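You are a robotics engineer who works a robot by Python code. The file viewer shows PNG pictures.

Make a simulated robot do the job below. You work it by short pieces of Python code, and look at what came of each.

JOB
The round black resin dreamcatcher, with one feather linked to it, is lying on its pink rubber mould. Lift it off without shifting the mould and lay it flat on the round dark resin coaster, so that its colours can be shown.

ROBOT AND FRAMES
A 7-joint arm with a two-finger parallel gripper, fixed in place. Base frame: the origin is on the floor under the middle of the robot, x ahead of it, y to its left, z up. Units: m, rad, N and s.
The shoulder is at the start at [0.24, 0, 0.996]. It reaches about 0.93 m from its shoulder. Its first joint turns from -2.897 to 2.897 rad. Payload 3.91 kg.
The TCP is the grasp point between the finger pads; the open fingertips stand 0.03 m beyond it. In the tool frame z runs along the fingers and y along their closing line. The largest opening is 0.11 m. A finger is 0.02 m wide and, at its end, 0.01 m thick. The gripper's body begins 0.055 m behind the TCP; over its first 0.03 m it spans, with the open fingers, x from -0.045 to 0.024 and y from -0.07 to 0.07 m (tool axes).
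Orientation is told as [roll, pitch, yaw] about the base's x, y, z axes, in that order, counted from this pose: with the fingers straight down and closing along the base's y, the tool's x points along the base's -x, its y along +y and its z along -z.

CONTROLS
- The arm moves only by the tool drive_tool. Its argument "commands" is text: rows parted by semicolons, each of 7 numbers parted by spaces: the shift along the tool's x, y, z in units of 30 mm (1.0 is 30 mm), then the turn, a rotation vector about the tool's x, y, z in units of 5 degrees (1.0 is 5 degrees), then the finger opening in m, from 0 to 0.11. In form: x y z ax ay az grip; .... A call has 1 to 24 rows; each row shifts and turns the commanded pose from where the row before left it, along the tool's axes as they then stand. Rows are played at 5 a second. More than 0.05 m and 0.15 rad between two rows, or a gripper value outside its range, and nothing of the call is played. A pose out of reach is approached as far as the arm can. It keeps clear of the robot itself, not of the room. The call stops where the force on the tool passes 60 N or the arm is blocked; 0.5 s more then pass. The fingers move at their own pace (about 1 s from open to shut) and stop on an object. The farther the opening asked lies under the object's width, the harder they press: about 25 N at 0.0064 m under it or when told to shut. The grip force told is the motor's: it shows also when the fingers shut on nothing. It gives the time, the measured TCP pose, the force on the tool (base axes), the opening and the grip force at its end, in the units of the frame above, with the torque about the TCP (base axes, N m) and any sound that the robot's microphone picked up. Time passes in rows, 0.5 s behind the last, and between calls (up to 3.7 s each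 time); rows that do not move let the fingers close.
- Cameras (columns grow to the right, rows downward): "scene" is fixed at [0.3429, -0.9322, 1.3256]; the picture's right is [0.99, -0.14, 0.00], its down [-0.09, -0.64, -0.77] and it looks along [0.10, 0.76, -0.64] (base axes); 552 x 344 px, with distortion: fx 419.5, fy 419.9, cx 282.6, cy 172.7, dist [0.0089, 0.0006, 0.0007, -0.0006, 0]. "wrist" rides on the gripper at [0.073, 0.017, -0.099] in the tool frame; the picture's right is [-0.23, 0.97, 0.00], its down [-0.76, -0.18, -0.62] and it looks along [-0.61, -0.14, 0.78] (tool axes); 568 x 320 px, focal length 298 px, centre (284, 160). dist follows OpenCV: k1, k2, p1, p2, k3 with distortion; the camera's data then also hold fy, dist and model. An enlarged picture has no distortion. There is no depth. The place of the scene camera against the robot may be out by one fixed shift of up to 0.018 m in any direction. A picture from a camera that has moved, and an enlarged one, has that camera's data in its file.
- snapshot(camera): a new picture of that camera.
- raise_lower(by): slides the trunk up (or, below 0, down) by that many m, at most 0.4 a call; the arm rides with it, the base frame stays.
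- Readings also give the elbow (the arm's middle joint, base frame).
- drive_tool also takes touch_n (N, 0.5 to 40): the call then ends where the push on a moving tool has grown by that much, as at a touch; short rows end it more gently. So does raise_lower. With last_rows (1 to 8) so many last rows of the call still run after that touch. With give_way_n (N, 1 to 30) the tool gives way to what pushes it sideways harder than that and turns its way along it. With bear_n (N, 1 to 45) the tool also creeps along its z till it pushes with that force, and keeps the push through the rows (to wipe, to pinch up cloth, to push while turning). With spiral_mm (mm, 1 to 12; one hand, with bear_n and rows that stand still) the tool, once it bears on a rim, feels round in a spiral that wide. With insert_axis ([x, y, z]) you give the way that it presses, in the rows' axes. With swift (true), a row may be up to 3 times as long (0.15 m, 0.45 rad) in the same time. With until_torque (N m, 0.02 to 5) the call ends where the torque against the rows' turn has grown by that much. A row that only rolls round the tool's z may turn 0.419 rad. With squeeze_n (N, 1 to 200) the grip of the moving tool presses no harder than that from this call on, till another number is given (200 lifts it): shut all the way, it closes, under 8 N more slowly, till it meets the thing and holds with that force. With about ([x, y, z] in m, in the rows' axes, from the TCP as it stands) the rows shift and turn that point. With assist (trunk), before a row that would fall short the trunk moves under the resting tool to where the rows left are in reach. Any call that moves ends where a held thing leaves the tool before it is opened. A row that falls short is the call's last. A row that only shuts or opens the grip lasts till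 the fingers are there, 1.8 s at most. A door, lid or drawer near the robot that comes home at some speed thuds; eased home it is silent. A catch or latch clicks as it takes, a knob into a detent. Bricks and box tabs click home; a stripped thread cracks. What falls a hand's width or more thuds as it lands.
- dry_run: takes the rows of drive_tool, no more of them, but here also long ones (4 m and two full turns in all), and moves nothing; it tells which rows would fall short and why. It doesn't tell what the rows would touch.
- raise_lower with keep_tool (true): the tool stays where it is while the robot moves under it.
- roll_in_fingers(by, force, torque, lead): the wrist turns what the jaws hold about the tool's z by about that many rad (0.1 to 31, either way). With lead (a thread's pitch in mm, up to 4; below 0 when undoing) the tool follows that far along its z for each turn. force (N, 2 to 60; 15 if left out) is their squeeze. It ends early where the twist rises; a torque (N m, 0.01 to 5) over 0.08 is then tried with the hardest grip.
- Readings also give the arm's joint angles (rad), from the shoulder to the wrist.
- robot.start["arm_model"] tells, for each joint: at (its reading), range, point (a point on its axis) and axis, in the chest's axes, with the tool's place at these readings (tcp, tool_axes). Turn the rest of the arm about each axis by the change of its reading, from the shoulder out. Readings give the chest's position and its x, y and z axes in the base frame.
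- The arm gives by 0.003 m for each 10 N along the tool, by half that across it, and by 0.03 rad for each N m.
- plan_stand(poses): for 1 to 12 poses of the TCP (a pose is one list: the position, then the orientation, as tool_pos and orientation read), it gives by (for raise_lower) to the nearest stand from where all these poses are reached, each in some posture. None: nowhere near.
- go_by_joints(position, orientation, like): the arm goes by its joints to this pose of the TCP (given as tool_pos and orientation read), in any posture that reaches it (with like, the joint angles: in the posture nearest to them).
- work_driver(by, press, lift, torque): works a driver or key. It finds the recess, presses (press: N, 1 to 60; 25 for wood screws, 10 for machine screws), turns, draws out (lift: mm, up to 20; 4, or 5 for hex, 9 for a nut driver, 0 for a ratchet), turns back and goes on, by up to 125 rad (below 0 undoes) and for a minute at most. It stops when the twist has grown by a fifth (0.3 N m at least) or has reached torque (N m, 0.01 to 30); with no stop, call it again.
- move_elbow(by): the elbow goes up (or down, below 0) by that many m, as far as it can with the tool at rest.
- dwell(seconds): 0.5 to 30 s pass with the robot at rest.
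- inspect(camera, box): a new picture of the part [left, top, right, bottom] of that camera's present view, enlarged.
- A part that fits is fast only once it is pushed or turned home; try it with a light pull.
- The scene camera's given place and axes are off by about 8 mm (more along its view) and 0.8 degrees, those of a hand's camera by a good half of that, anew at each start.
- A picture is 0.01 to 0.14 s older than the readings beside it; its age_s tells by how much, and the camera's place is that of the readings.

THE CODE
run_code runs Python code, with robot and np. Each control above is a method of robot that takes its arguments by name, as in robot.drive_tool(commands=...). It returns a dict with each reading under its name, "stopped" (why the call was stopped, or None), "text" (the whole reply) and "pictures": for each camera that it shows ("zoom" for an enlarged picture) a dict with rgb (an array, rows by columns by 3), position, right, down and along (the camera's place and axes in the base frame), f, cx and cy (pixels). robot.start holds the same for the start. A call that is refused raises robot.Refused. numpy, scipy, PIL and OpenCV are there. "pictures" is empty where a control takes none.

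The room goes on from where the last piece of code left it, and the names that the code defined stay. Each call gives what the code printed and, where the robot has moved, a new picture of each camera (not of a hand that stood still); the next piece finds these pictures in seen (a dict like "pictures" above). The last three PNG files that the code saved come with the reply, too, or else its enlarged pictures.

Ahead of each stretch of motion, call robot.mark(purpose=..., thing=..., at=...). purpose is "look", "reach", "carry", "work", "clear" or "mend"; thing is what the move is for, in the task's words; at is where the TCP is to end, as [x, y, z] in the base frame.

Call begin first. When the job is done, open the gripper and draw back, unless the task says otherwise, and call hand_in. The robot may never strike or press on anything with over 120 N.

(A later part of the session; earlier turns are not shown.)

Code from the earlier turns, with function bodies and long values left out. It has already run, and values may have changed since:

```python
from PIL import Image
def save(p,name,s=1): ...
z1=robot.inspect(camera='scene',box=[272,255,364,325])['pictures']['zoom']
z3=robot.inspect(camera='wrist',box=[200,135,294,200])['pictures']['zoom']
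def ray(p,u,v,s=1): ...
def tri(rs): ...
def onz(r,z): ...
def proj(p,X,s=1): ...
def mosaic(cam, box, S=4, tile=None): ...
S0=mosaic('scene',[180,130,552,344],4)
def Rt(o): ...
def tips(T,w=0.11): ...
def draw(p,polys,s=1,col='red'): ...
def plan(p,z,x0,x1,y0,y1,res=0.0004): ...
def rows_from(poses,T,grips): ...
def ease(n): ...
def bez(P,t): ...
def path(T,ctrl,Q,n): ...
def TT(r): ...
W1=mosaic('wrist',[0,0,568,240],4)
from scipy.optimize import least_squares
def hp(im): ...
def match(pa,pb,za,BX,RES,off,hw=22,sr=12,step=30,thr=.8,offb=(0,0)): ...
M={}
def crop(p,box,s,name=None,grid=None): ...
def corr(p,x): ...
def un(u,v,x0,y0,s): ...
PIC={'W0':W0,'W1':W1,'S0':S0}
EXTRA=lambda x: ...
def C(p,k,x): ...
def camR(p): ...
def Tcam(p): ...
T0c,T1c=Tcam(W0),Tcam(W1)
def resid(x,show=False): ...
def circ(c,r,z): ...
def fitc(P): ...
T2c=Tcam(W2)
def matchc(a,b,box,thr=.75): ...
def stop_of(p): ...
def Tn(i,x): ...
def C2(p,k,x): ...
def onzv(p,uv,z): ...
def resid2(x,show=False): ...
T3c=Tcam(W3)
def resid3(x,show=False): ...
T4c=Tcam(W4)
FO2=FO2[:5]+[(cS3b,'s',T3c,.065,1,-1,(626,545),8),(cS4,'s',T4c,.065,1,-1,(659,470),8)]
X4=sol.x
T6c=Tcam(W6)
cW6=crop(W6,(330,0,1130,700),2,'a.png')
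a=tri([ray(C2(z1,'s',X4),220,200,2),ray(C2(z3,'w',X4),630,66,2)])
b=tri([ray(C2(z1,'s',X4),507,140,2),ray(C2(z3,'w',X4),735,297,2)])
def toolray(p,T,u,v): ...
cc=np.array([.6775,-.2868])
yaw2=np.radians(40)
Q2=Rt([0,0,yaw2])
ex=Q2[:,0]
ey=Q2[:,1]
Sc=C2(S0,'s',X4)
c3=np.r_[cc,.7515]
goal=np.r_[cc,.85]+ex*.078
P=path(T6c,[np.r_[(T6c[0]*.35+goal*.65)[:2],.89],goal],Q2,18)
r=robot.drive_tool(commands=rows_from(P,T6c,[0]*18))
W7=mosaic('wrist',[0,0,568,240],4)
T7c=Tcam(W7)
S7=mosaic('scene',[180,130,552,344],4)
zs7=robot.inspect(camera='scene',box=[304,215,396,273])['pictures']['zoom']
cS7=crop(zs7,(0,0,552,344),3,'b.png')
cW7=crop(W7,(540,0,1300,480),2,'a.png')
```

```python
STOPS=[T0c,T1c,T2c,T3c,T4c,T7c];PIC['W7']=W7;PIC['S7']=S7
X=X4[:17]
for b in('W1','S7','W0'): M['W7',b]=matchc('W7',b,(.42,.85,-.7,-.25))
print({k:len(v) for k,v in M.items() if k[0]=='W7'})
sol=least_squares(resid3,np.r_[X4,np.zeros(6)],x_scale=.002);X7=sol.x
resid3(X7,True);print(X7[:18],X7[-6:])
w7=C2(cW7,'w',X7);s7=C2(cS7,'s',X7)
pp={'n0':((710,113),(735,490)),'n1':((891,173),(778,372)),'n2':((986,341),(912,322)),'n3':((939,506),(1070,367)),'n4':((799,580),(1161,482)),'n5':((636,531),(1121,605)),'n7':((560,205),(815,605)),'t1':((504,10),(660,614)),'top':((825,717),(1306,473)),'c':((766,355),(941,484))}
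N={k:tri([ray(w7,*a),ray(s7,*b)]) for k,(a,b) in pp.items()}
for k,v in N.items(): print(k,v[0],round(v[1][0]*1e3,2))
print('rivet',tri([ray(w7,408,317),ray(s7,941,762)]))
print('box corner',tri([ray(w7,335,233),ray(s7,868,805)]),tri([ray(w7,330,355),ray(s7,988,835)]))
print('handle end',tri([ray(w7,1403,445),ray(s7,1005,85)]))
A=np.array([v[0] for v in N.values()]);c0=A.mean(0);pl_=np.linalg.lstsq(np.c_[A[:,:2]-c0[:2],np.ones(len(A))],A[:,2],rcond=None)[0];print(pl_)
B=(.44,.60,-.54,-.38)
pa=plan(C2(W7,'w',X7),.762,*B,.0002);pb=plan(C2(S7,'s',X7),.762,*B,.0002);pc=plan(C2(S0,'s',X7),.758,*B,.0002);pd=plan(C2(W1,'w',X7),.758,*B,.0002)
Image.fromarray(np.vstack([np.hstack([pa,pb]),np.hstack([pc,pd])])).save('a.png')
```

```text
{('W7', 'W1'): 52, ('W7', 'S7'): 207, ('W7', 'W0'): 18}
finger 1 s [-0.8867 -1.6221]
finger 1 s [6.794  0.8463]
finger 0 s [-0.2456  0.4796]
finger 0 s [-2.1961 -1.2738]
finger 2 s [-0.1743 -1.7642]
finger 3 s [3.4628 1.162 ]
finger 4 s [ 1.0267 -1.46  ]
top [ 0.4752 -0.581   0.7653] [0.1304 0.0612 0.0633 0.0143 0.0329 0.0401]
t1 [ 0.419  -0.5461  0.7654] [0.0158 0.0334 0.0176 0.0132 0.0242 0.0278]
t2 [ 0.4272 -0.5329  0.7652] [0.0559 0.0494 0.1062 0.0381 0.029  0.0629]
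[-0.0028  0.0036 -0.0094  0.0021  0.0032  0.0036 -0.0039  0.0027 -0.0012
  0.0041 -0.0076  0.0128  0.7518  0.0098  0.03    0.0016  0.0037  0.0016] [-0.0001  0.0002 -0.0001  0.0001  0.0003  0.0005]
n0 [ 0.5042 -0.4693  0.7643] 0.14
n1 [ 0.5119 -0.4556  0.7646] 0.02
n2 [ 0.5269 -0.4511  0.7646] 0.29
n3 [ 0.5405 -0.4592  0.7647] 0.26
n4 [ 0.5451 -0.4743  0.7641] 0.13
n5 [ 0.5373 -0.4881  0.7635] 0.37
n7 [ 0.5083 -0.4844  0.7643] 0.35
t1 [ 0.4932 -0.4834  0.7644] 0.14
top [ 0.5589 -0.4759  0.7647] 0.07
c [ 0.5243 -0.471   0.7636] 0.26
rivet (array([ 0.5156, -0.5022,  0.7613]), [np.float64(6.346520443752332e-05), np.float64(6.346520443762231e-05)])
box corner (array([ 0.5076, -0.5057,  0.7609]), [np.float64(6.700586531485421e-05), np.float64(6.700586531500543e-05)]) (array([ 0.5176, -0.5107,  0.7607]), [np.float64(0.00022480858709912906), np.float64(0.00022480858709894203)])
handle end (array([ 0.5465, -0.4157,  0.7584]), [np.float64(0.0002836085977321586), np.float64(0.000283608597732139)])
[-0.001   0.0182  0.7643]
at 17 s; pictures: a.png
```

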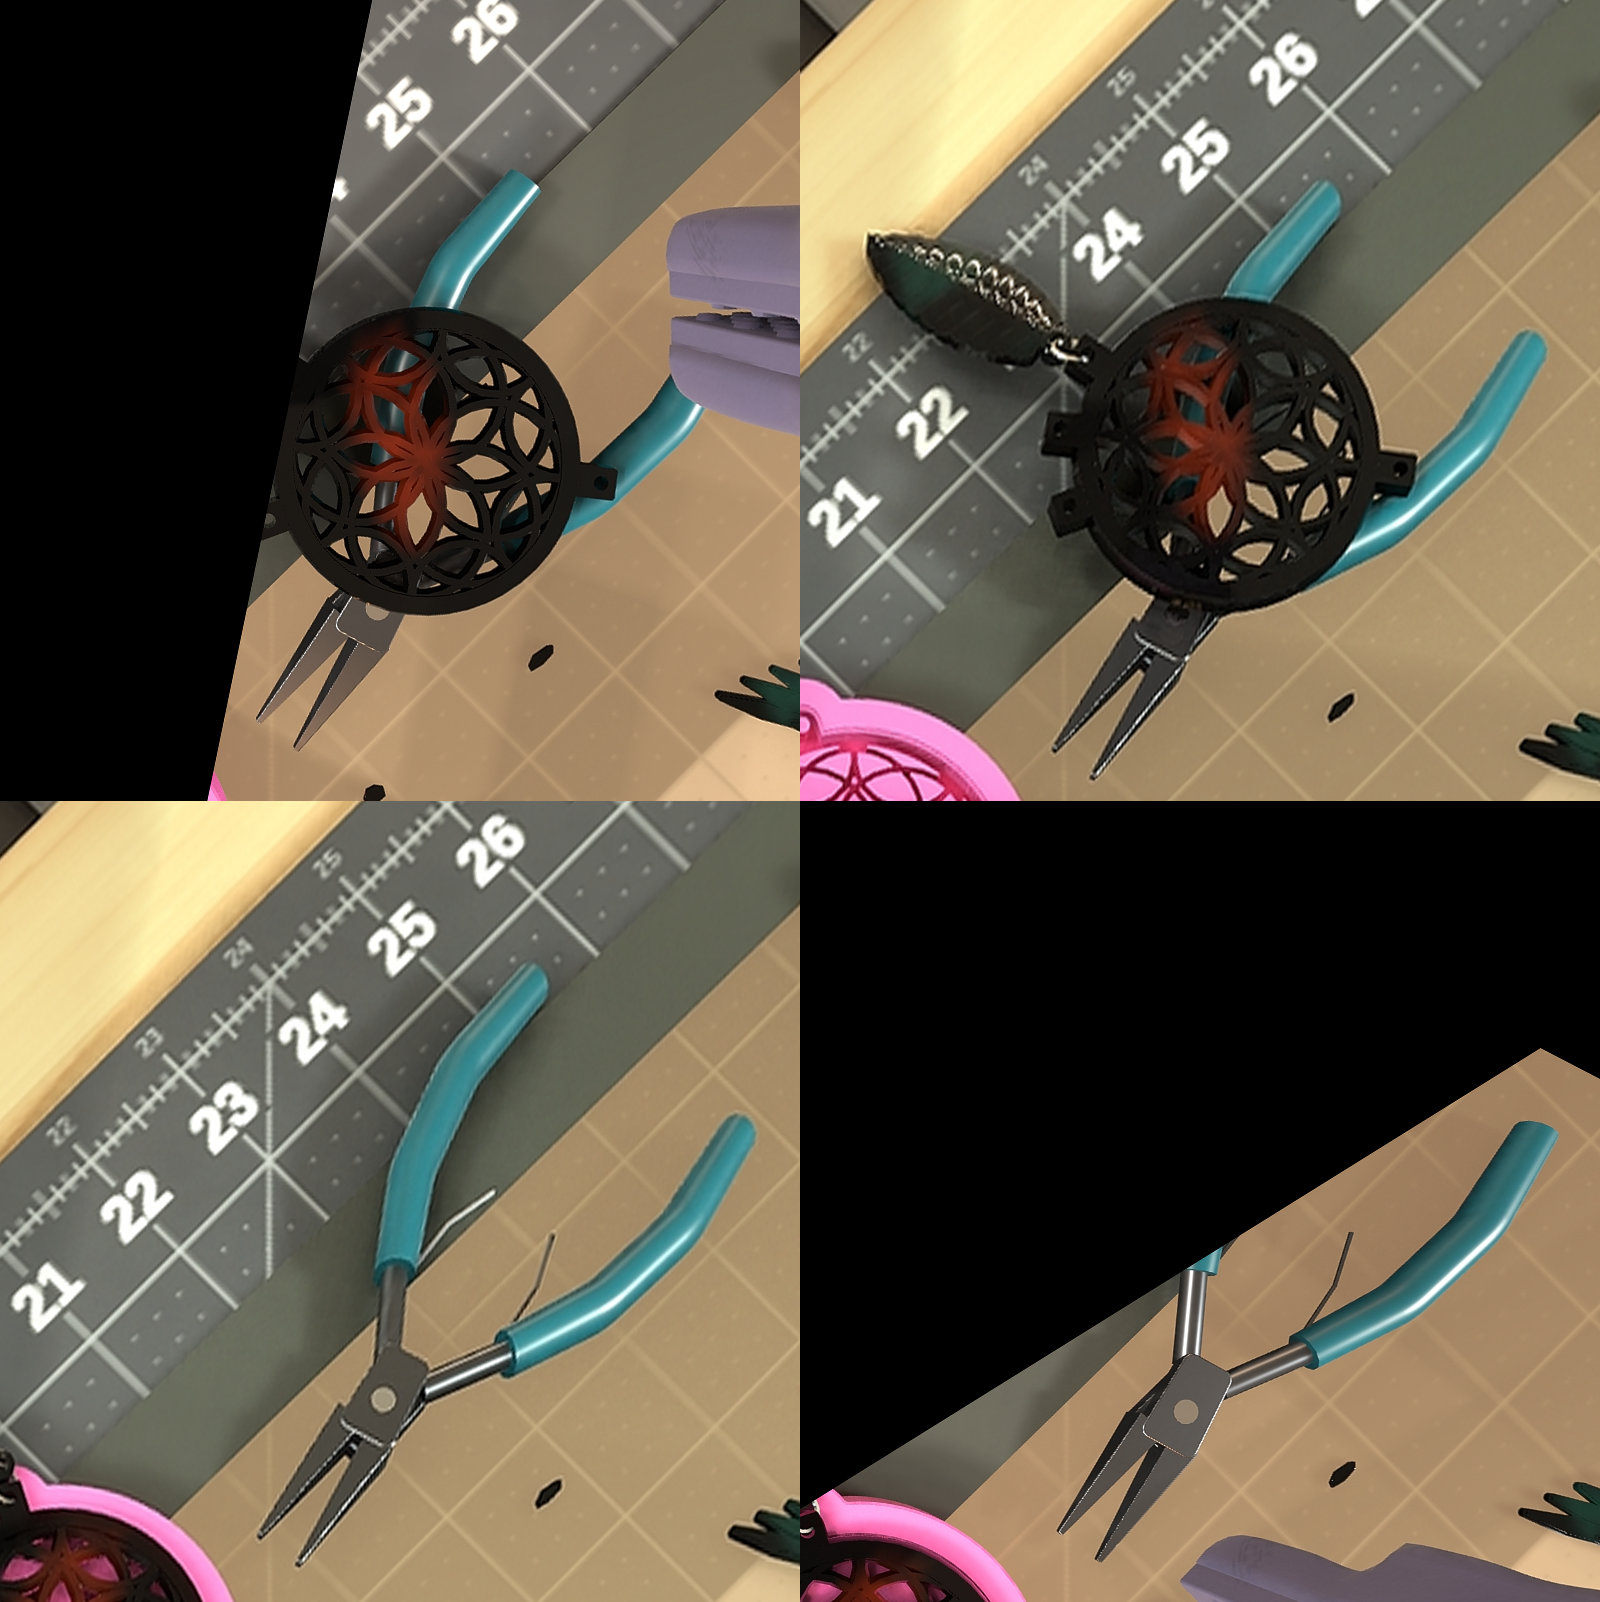

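```python
dc=fitc([onz(ray(w7,*uv),.7646) for uv in[(420,290),(450,440),(540,575),(700,663),(950,627),(1060,510),(1096,350),(1040,190),(450,150)]]);print(dc)
gc=dc[0][:2];yaw3=np.radians(25.5);Q3=Rt([0,0,yaw3])
T7=Tn(5,X7);Tc=((T7[0]*2+np.array(r['tool_pos']))/3,T7[1])
robot.mark(purpose='mend',thing='round black resin dreamcatcher',at=[float(gc[0]),float(gc[1]),.7896])
P=path(Tc,[np.r_[gc,.86],np.r_[gc,.804]],Q3,10);P+=[P[-1]]
r=robot.drive_tool(commands=rows_from(P,Tc,[.07]*11));print(r['text'])
Tcmd=P[-1]
W8=mosaic('wrist',[40,0,528,200],4);T8c=Tcam(W8);print(T8c)
cW8=crop(W8,(520,0,1420,640),2,'a.png')
zs8=robot.inspect(camera='scene',box=[304,205,406,269])['pictures']['zoom'];cS8=crop(zs8,(0,0,552,344),3,'b.png')
```

```text
(array([ 0.5248, -0.4717,  0.03  ]), np.float64(0.00048619939830364667))
time: 19.7
tool_pos: [0.5247, -0.47, 0.8031]
orientation: [0.005, 0.002, 0.444]
force: [-1.2, 0.1, 0.7]
moment: [0.06, -0.01, -0.01]
gripper_width: 0.0697
grip_force: 0.0
joint angles: [0.223, 1.611, 1.578, 1.607, 1.527, 1.566, 0.866]
elbow: [0.5852, -0.114, 1.0131]
joints allow a turn about the tool's z of: [2.094, -3.84]
trunk travel left (down, up): [-0.512, 0.17]
chest position: [0.1407, -0.0008, 0.9987]
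chest axes: [[1.0, 0.0, 0.0], [0.0, 1.0, 0.0], [0.0, 0.0, 1.0]]
(array([ 0.5252, -0.4691,  0.8044]), array([[-0.9034, -0.4287, -0.0016],
       [-0.4287,  0.9034,  0.0062],
       [-0.0012,  0.0063, -1.    ]]))
at 20 s; pictures: scene, wrist, a.png, b.png
```

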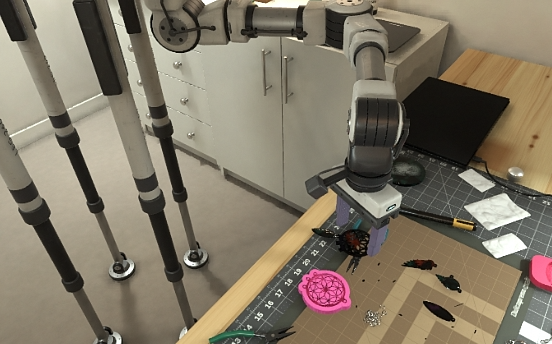

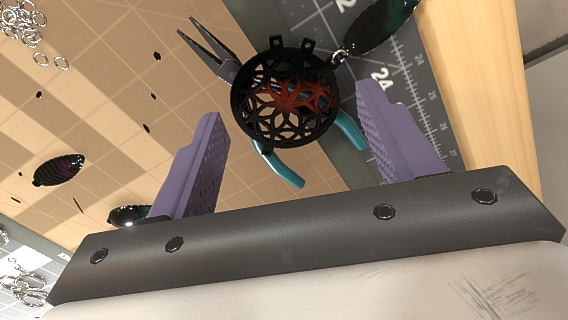

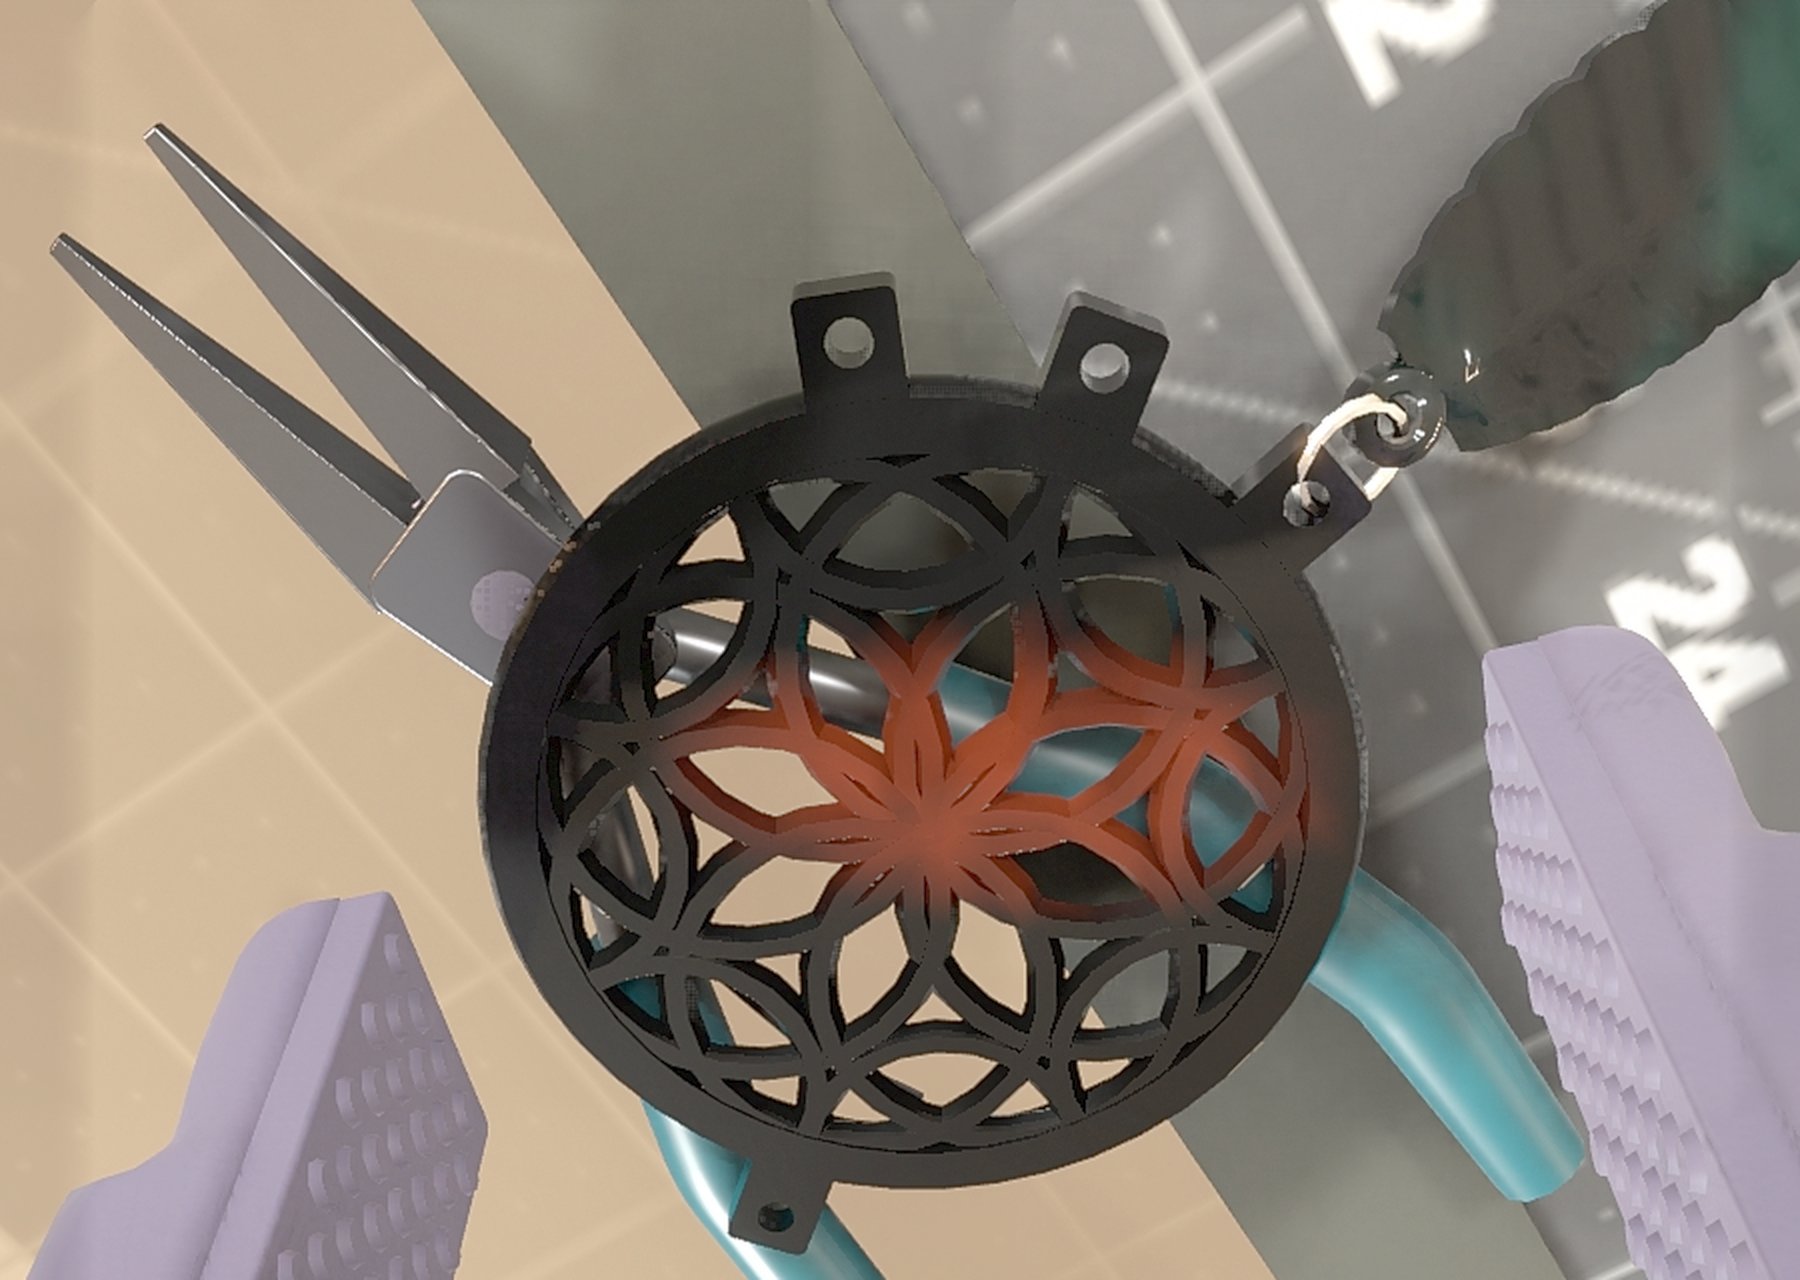

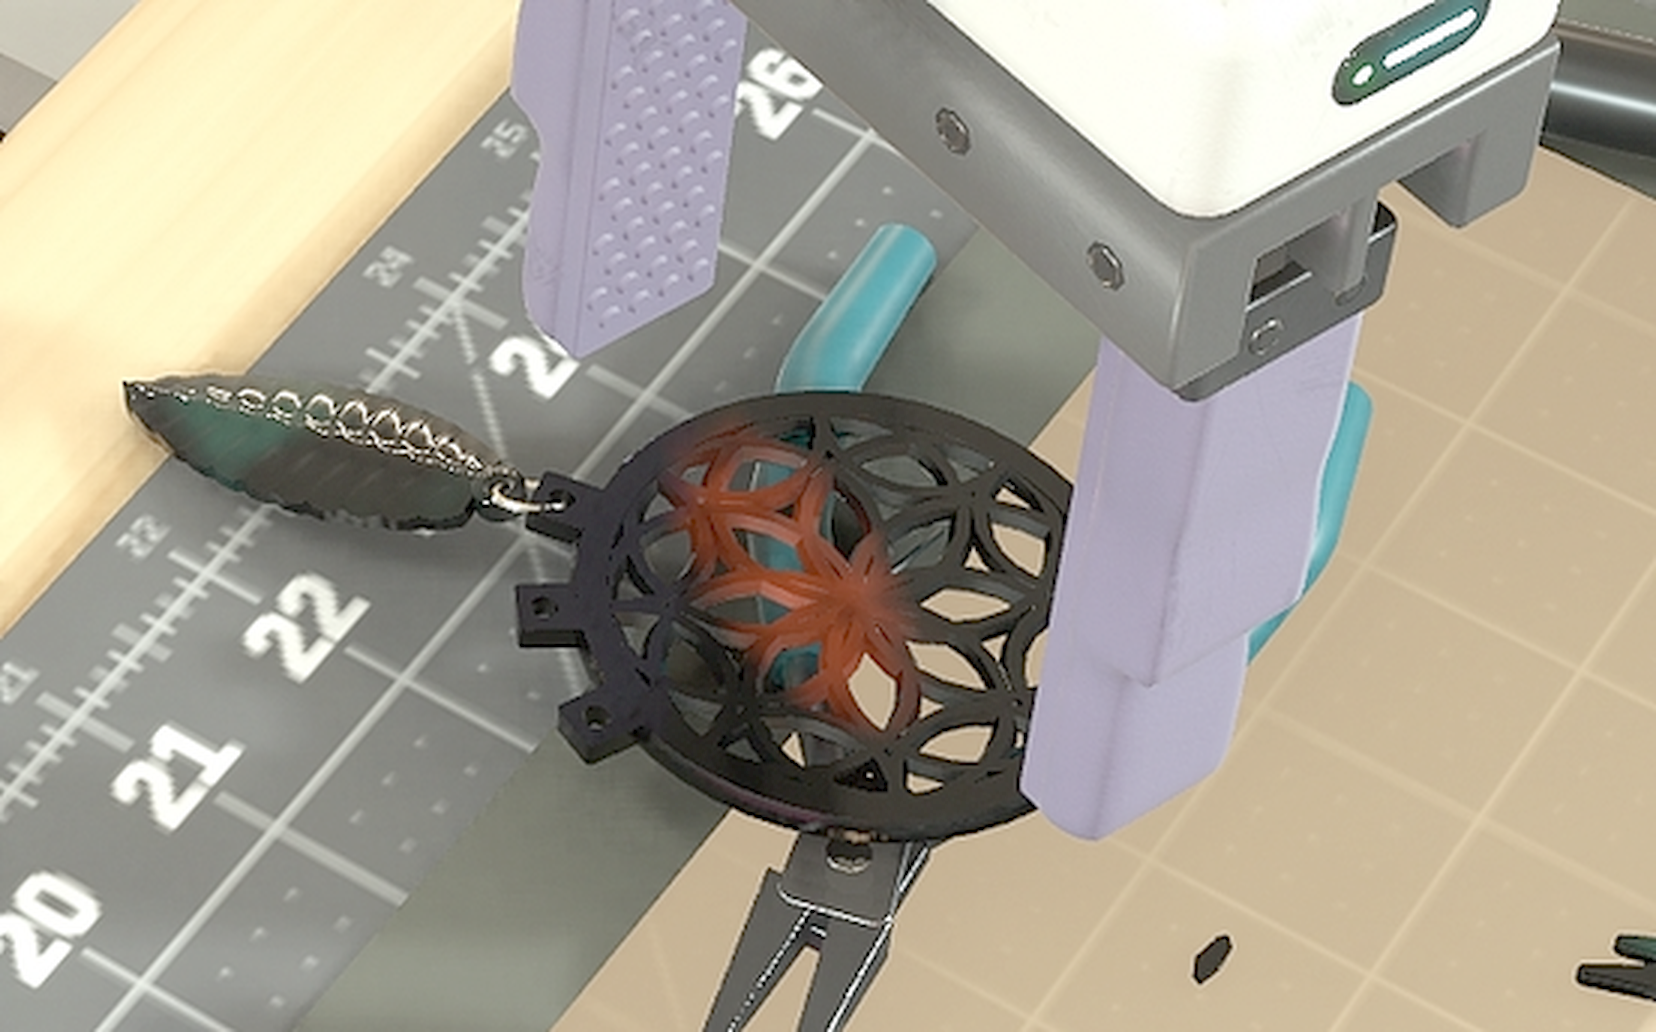

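```python
STOPS=[T0c,T1c,T2c,T3c,T4c,T7c,T8c];PIC['W8']=W8;X=X7[:17]
for b in('W7','S7'): M['W8',b]=matchc('W8',b,(.42,.85,-.7,-.25))
FO2=FO2[:7]+[(cS8,'s',T8c,.0697,1,1,(578,359),4),(cS8,'s',T8c,.0697,1,-1,(715,287),4),(cW8,'w',T8c,.0697,-1,1,(388,890),4),(cW8,'w',T8c,.0697,1,1,(1482,650),4)]
sol=least_squares(resid3,np.r_[X7,np.zeros(6)],x_scale=.002);X8=sol.x
resid3(X8,True)
T8=Tn(6,X8);print(T8)
w7=C2(cW7,'w',X8);s7=C2(cS7,'s',X8);w8=C2(cW8,'w',X8)
pp={'t1':((504,10),(660,614),(849,342)),'top':((825,717),(1306,473),(776,1217)),'t2':(None,(601,491),(1105,367)),'t3':(None,(621,371),(1306,504)),'n2':((986,341),(912,322),(1203,924)),'n3':((939,506),(1070,367),(1044,1062)),'n5':((636,531),(1121,605),(662,951)),'n6':((531,381),(965,663),(631,749))}
N={}
for k,v in pp.items():
    Y,e=tri([ray(p,*uv) for p,uv in zip((w7,s7,w8),v) if uv]);N[k]=Y;print(k,Y,T8[1].T@(Y-T8[0]),np.array(e)*1e3)
dc=fitc([onz(ray(w8,*uv),.7646) for uv in[(485,800),(530,975),(640,1100),(920,1188),(1170,1120),(1310,975),(1360,780),(1320,615),(970,398),(700,450),(545,600)]]);print(dc,T8[1].T@(np.r_[dc[0][:2],.7646]-T8[0]))
Tg=(np.r_[dc[0][:2],.7896],Q3)
draw(w8,tips(Tg,.06)+tips((Tg[0]+[0,0,.005],Q3),.06),col='yellow').save('a.png')
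```

```text
finger 1 s [-0.7441 -1.1621]
finger 1 s [7.0584 1.3494]
finger 0 s [-0.2198  0.6701]
finger 0 s [-2.1299 -1.0943]
finger 2 s [ 0.1004 -1.2593]
finger 3 s [4.1012 2.2621]
finger 4 s [ 1.6563 -0.3945]
finger 6 s [-2.023   0.3021]
finger 6 s [ 0.1096 -1.7242]
top [ 0.4753 -0.5809  0.7654] [0.129  0.0586 0.0647 0.0146 0.0314 0.0389]
t1 [ 0.419  -0.546   0.7655] [0.0193 0.0317 0.0176 0.0143 0.0237 0.0281]
t2 [ 0.4272 -0.5328  0.7653] [0.0514 0.0458 0.1066 0.0372 0.0295 0.0641]
(array([ 0.5249, -0.4699,  0.8041]), array([[-0.9034, -0.4289, -0.0011],
       [-0.4289,  0.9033,  0.0048],
       [-0.0011,  0.0048, -1.    ]]))
t1 [ 0.4933 -0.4832  0.7645] [0.0342 0.0013 0.0396] [0.1349 0.1565 0.1019]
top [ 0.5591 -0.4757  0.7648] [-0.0284 -0.0201  0.0392] [0.0463 0.0986 0.0757]
t2 [ 0.4914 -0.4676  0.7646] [0.0293 0.0163 0.0395] [0.1407 0.1407]
t3 [ 0.4969 -0.4529  0.7648] [0.018  0.0271 0.0395] [0.1012 0.1012]
n2 [ 0.5271 -0.4509  0.7649] [-0.0101  0.0161  0.0393] [0.1879 0.4228 0.2974]
n3 [ 0.5407 -0.459   0.7649] [-0.0189  0.0029  0.0392] [0.1764 0.3716 0.2332]
n5 [ 0.5376 -0.4879  0.7639] [-0.0037 -0.0219  0.0401] [0.1561 0.6018 0.4499]
n6 [ 0.5219 -0.4923  0.764 ] [ 0.0123 -0.0192  0.04  ] [0.6055 1.5001 0.9064]
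(array([ 0.525 , -0.4715,  0.0301]), np.float64(0.00021738013074114673)) [ 0.0006 -0.0017  0.0395]
at 20 s; pictures: a.png
```

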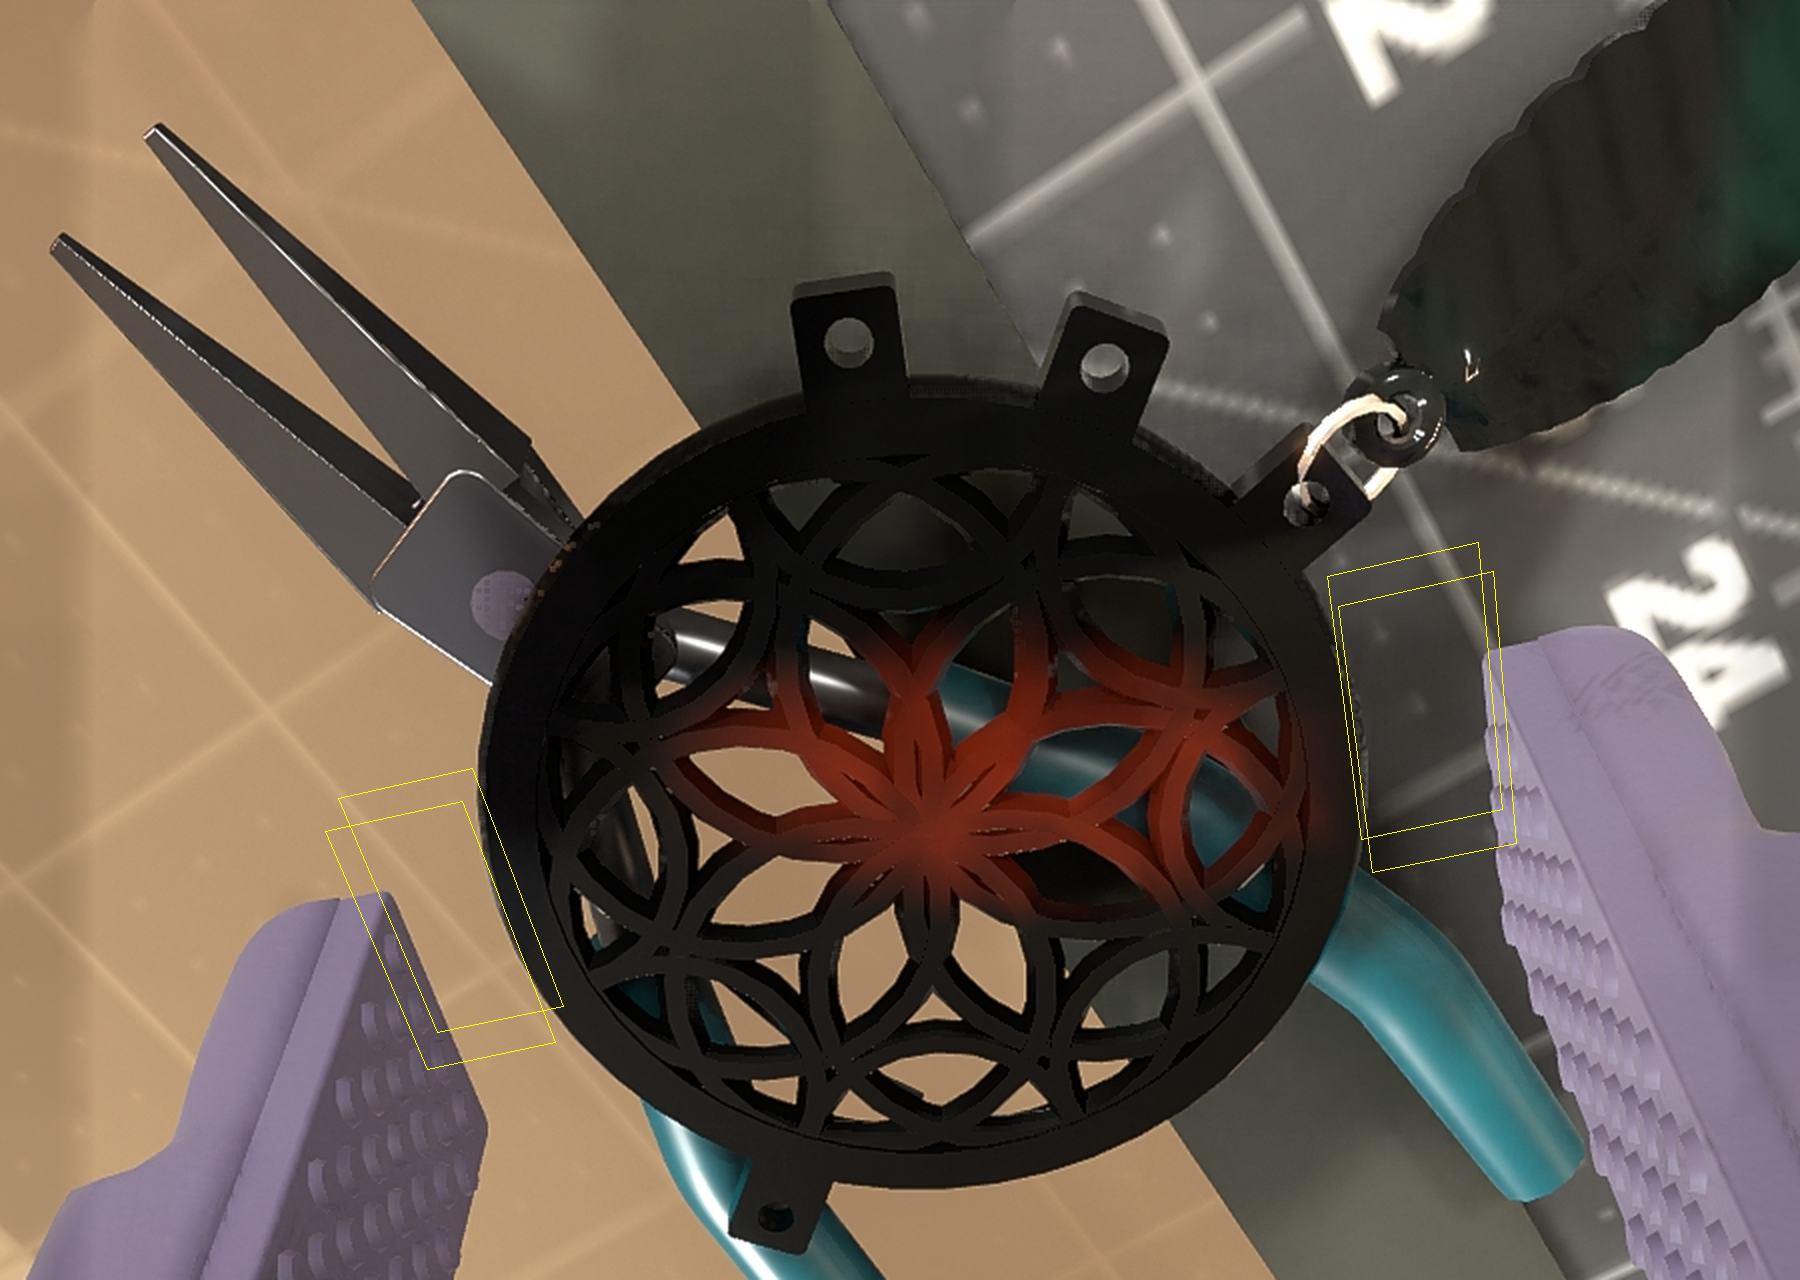

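```python
tg=Tcmd[0]+[0,0,-.0148]-Q3[:,1]*.0007
P=path(Tcmd,[tg],Q3,5)
r=robot.drive_tool(commands=rows_from(P,Tcmd,[.07]*5),touch_n=3);print(r['text'])
Tcmd=P[-1]
W9=mosaic('wrist',[160,0,410,170],4);T9c=Tcam(W9);print(T9c)
cW9=crop(W9,(40,0,940,680),2,'a.png')
zs9=robot.inspect(camera='scene',box=[304,205,406,269])['pictures']['zoom'];cS9=crop(zs9,(0,0,552,344),3,'b.png')
```

```text
time: 21.2
tool_pos: [0.5234, -0.4728, 0.7884]
orientation: [0.005, 0.002, 0.444]
force: [-0.4, -0.2, -0.5]
moment: [-0.01, -0.03, -0.04]
gripper_width: 0.0697
grip_force: 0.0
joint angles: [0.232, 1.592, 1.597, 1.599, 1.546, 1.546, 0.867]
elbow: [0.5839, -0.1167, 1.0048]
joints allow a turn about the tool's z of: [2.094, -3.84]
trunk travel left (down, up): [-0.512, 0.17]
chest position: [0.1407, -0.0008, 0.9987]
chest axes: [[1.0, 0.0, 0.0], [0.0, 1.0, 0.0], [0.0, 0.0, 1.0]]
(array([ 0.524 , -0.4729,  0.7905]), array([[-0.9042, -0.4271, -0.0012],
       [-0.4271,  0.9042,  0.005 ],
       [-0.001 ,  0.005 , -1.    ]]))
at 21 s; pictures: scene, wrist, a.png, b.png
```

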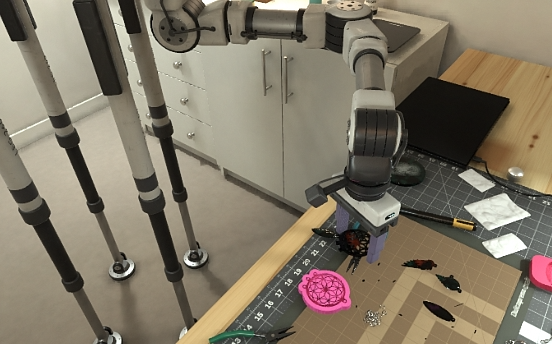

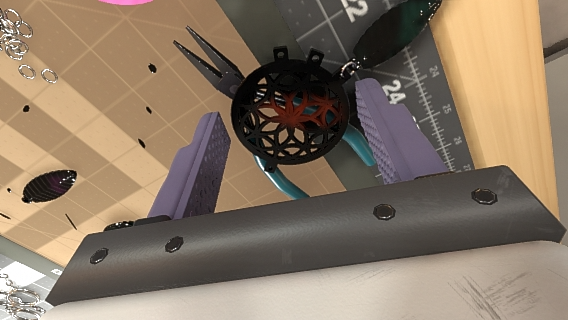

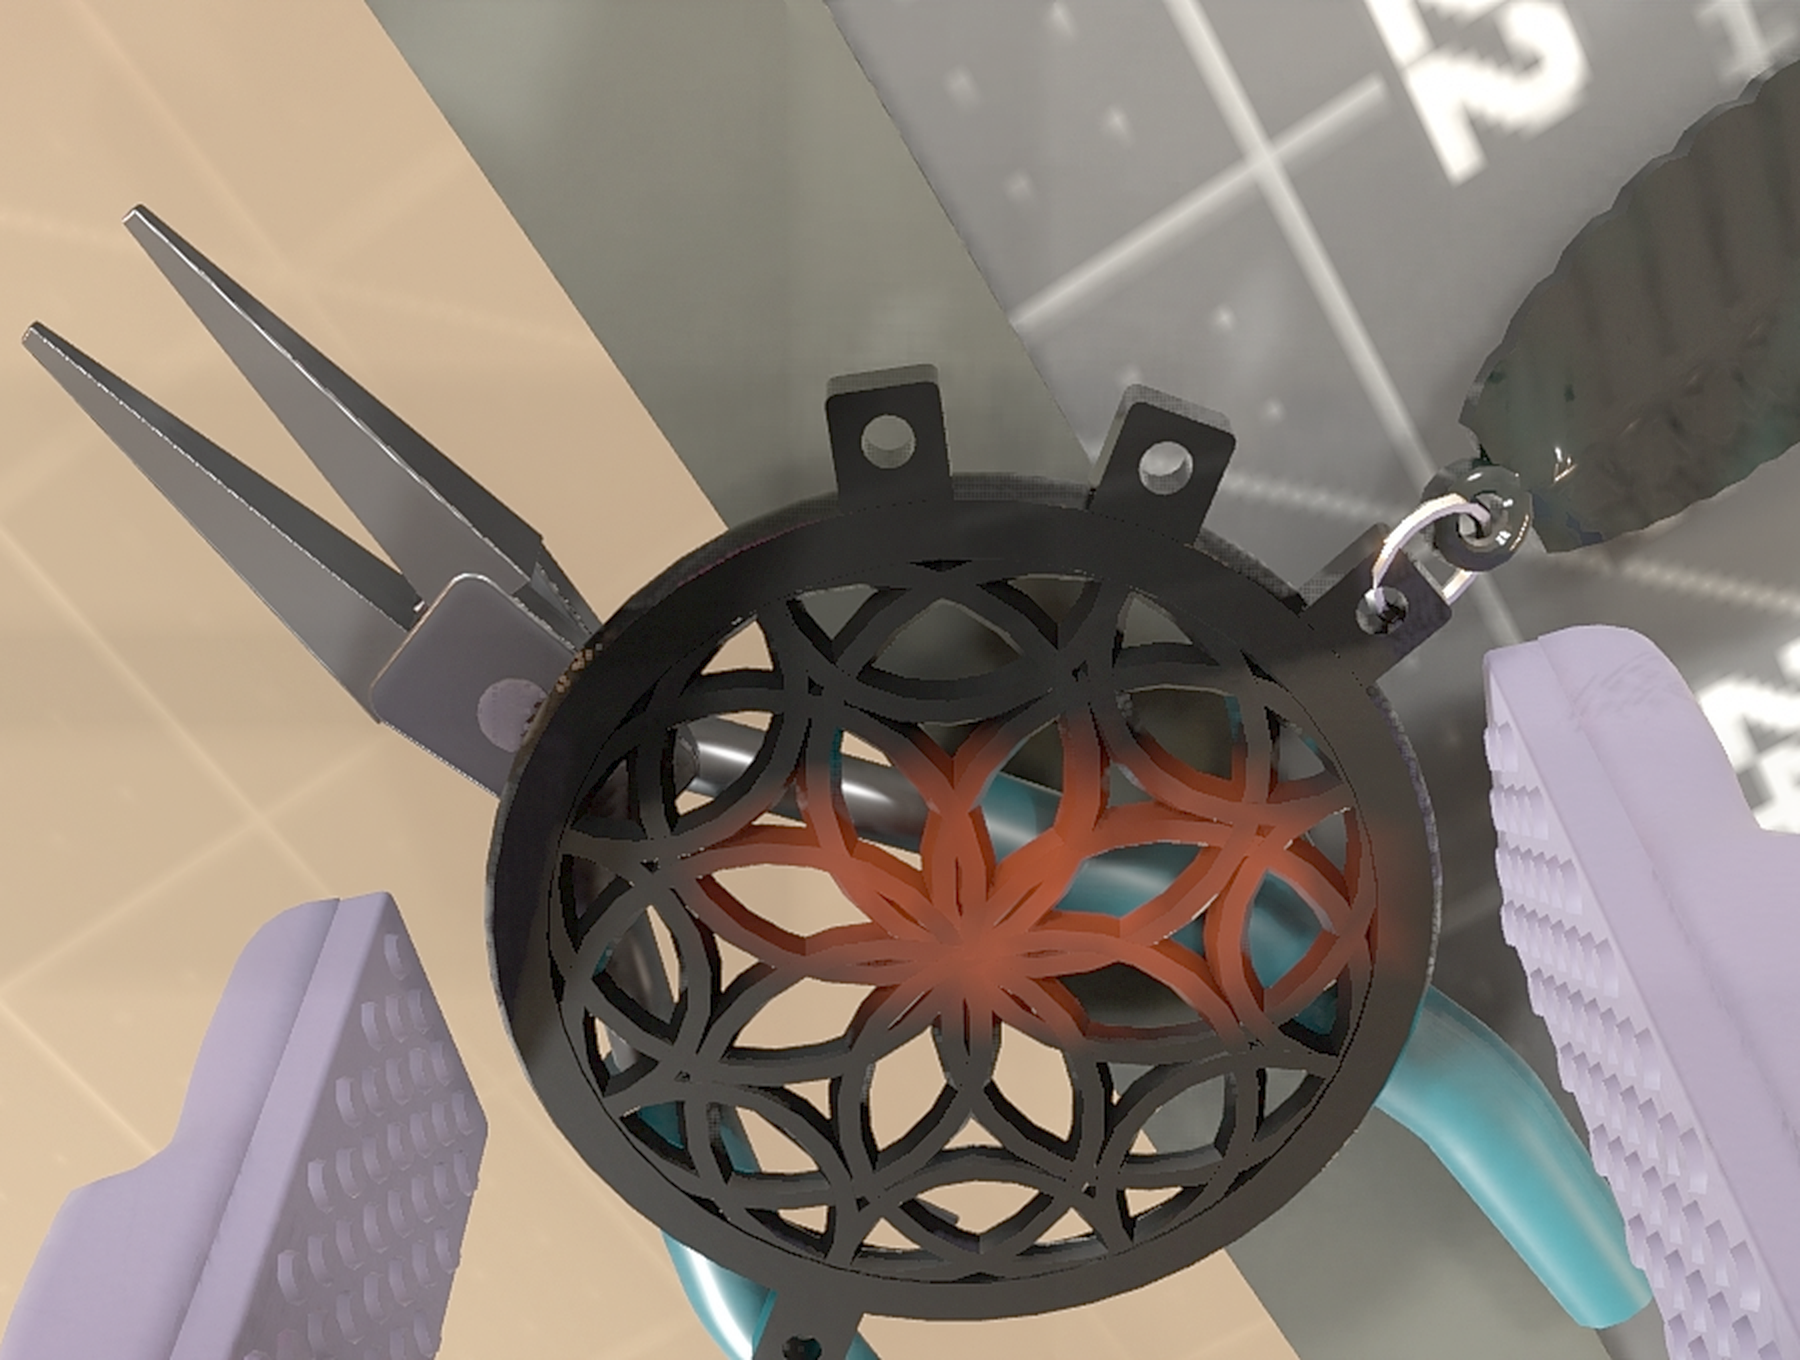

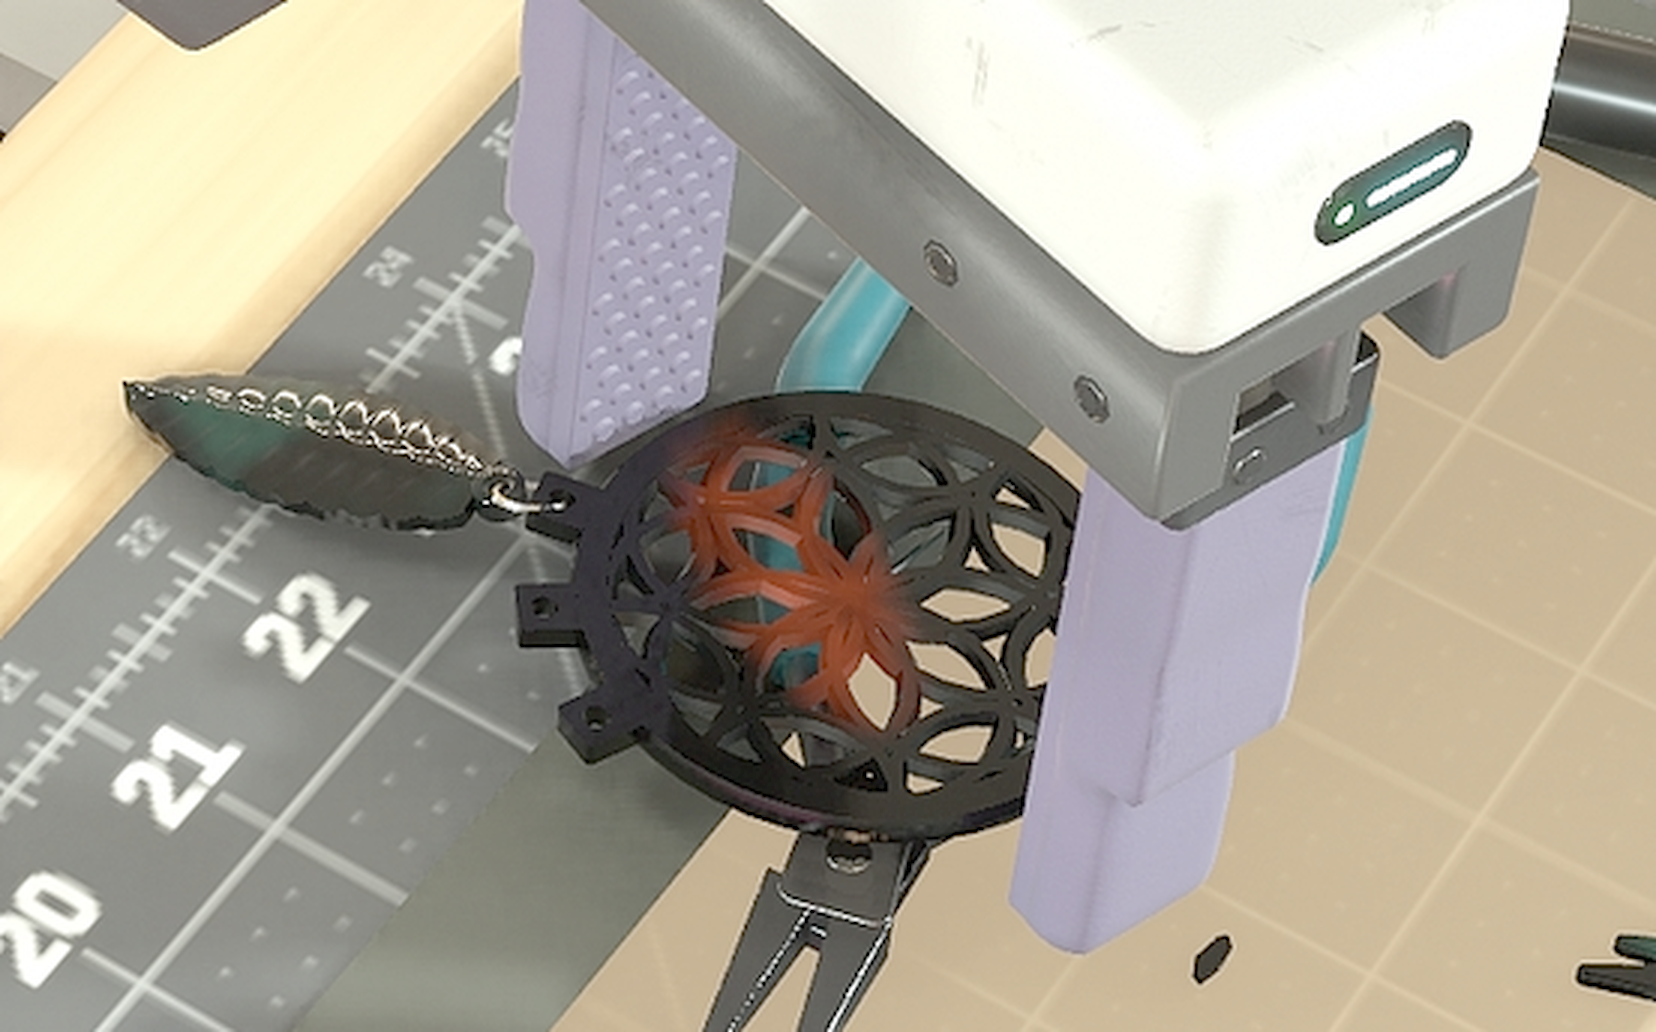

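```python
def locate(p,Tc_,obs):
    rs={k:toolray(p,Tc_,*uv) for k,uv in obs.items()}
    f=lambda t:np.concatenate([np.cross(Tc_[1].T@(N[k]-t)-o,d) for k,(o,d) in rs.items()])*1e3
    s=least_squares(f,Tc_[0]);return s.x,np.abs(s.fun).max()
t9,e=locate(cW9,T9c,{'t1':(888,441),'t2':(1166,467),'t3':(1383,612),'top':(802,1351)})
off=T9c[1].T@(np.r_[dc[0][:2],.7646]-t9);print(t9,e,off)
if off[2]<.0256 and abs(off[1])<.002:
    r=robot.drive_tool(commands='0 0 0 0 0 0 0; 0 0 0 0 0 0 0',squeeze_n=20);print(r['text'])
    W10=mosaic('wrist',[160,0,410,180],4);T10c=Tcam(W10);print(T10c)
    cW10=crop(W10,(40,0,940,720),2,'a.png')
    zs10=robot.inspect(camera='scene',box=[304,205,406,269])['pictures']['zoom'];cS10=crop(zs10,(0,0,552,344),3,'b.png')
```

```text
[ 0.5245 -0.4725  0.789 ] 0.05674484609526076 [-0.0009  0.0006  0.0244]
time: 22.2
tool_pos: [0.5234, -0.4728, 0.7884]
orientation: [0.005, 0.002, 0.444]
force: [-0.4, -0.3, -0.1]
mean force: [-0.1, 0.08, 0.49]
moment: [0.04, 0.0, -0.01]
gripper_width: 0.0596
grip_force: 20.4
joint angles: [0.232, 1.592, 1.597, 1.599, 1.546, 1.546, 0.867]
elbow: [0.5839, -0.1167, 1.0048]
joints allow a turn about the tool's z of: [2.094, -3.84]
trunk travel left (down, up): [-0.512, 0.17]
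chest position: [0.1407, -0.0008, 0.9987]
chest axes: [[1.0, 0.0, 0.0], [0.0, 1.0, 0.0], [0.0, 0.0, 1.0]]
(array([ 0.524 , -0.4729,  0.7905]), array([[-0.9042, -0.4271, -0.0013],
       [-0.4271,  0.9042,  0.0052],
       [-0.0011,  0.0052, -1.    ]]))
at 22 s; pictures: scene, wrist, a.png, b.png
```

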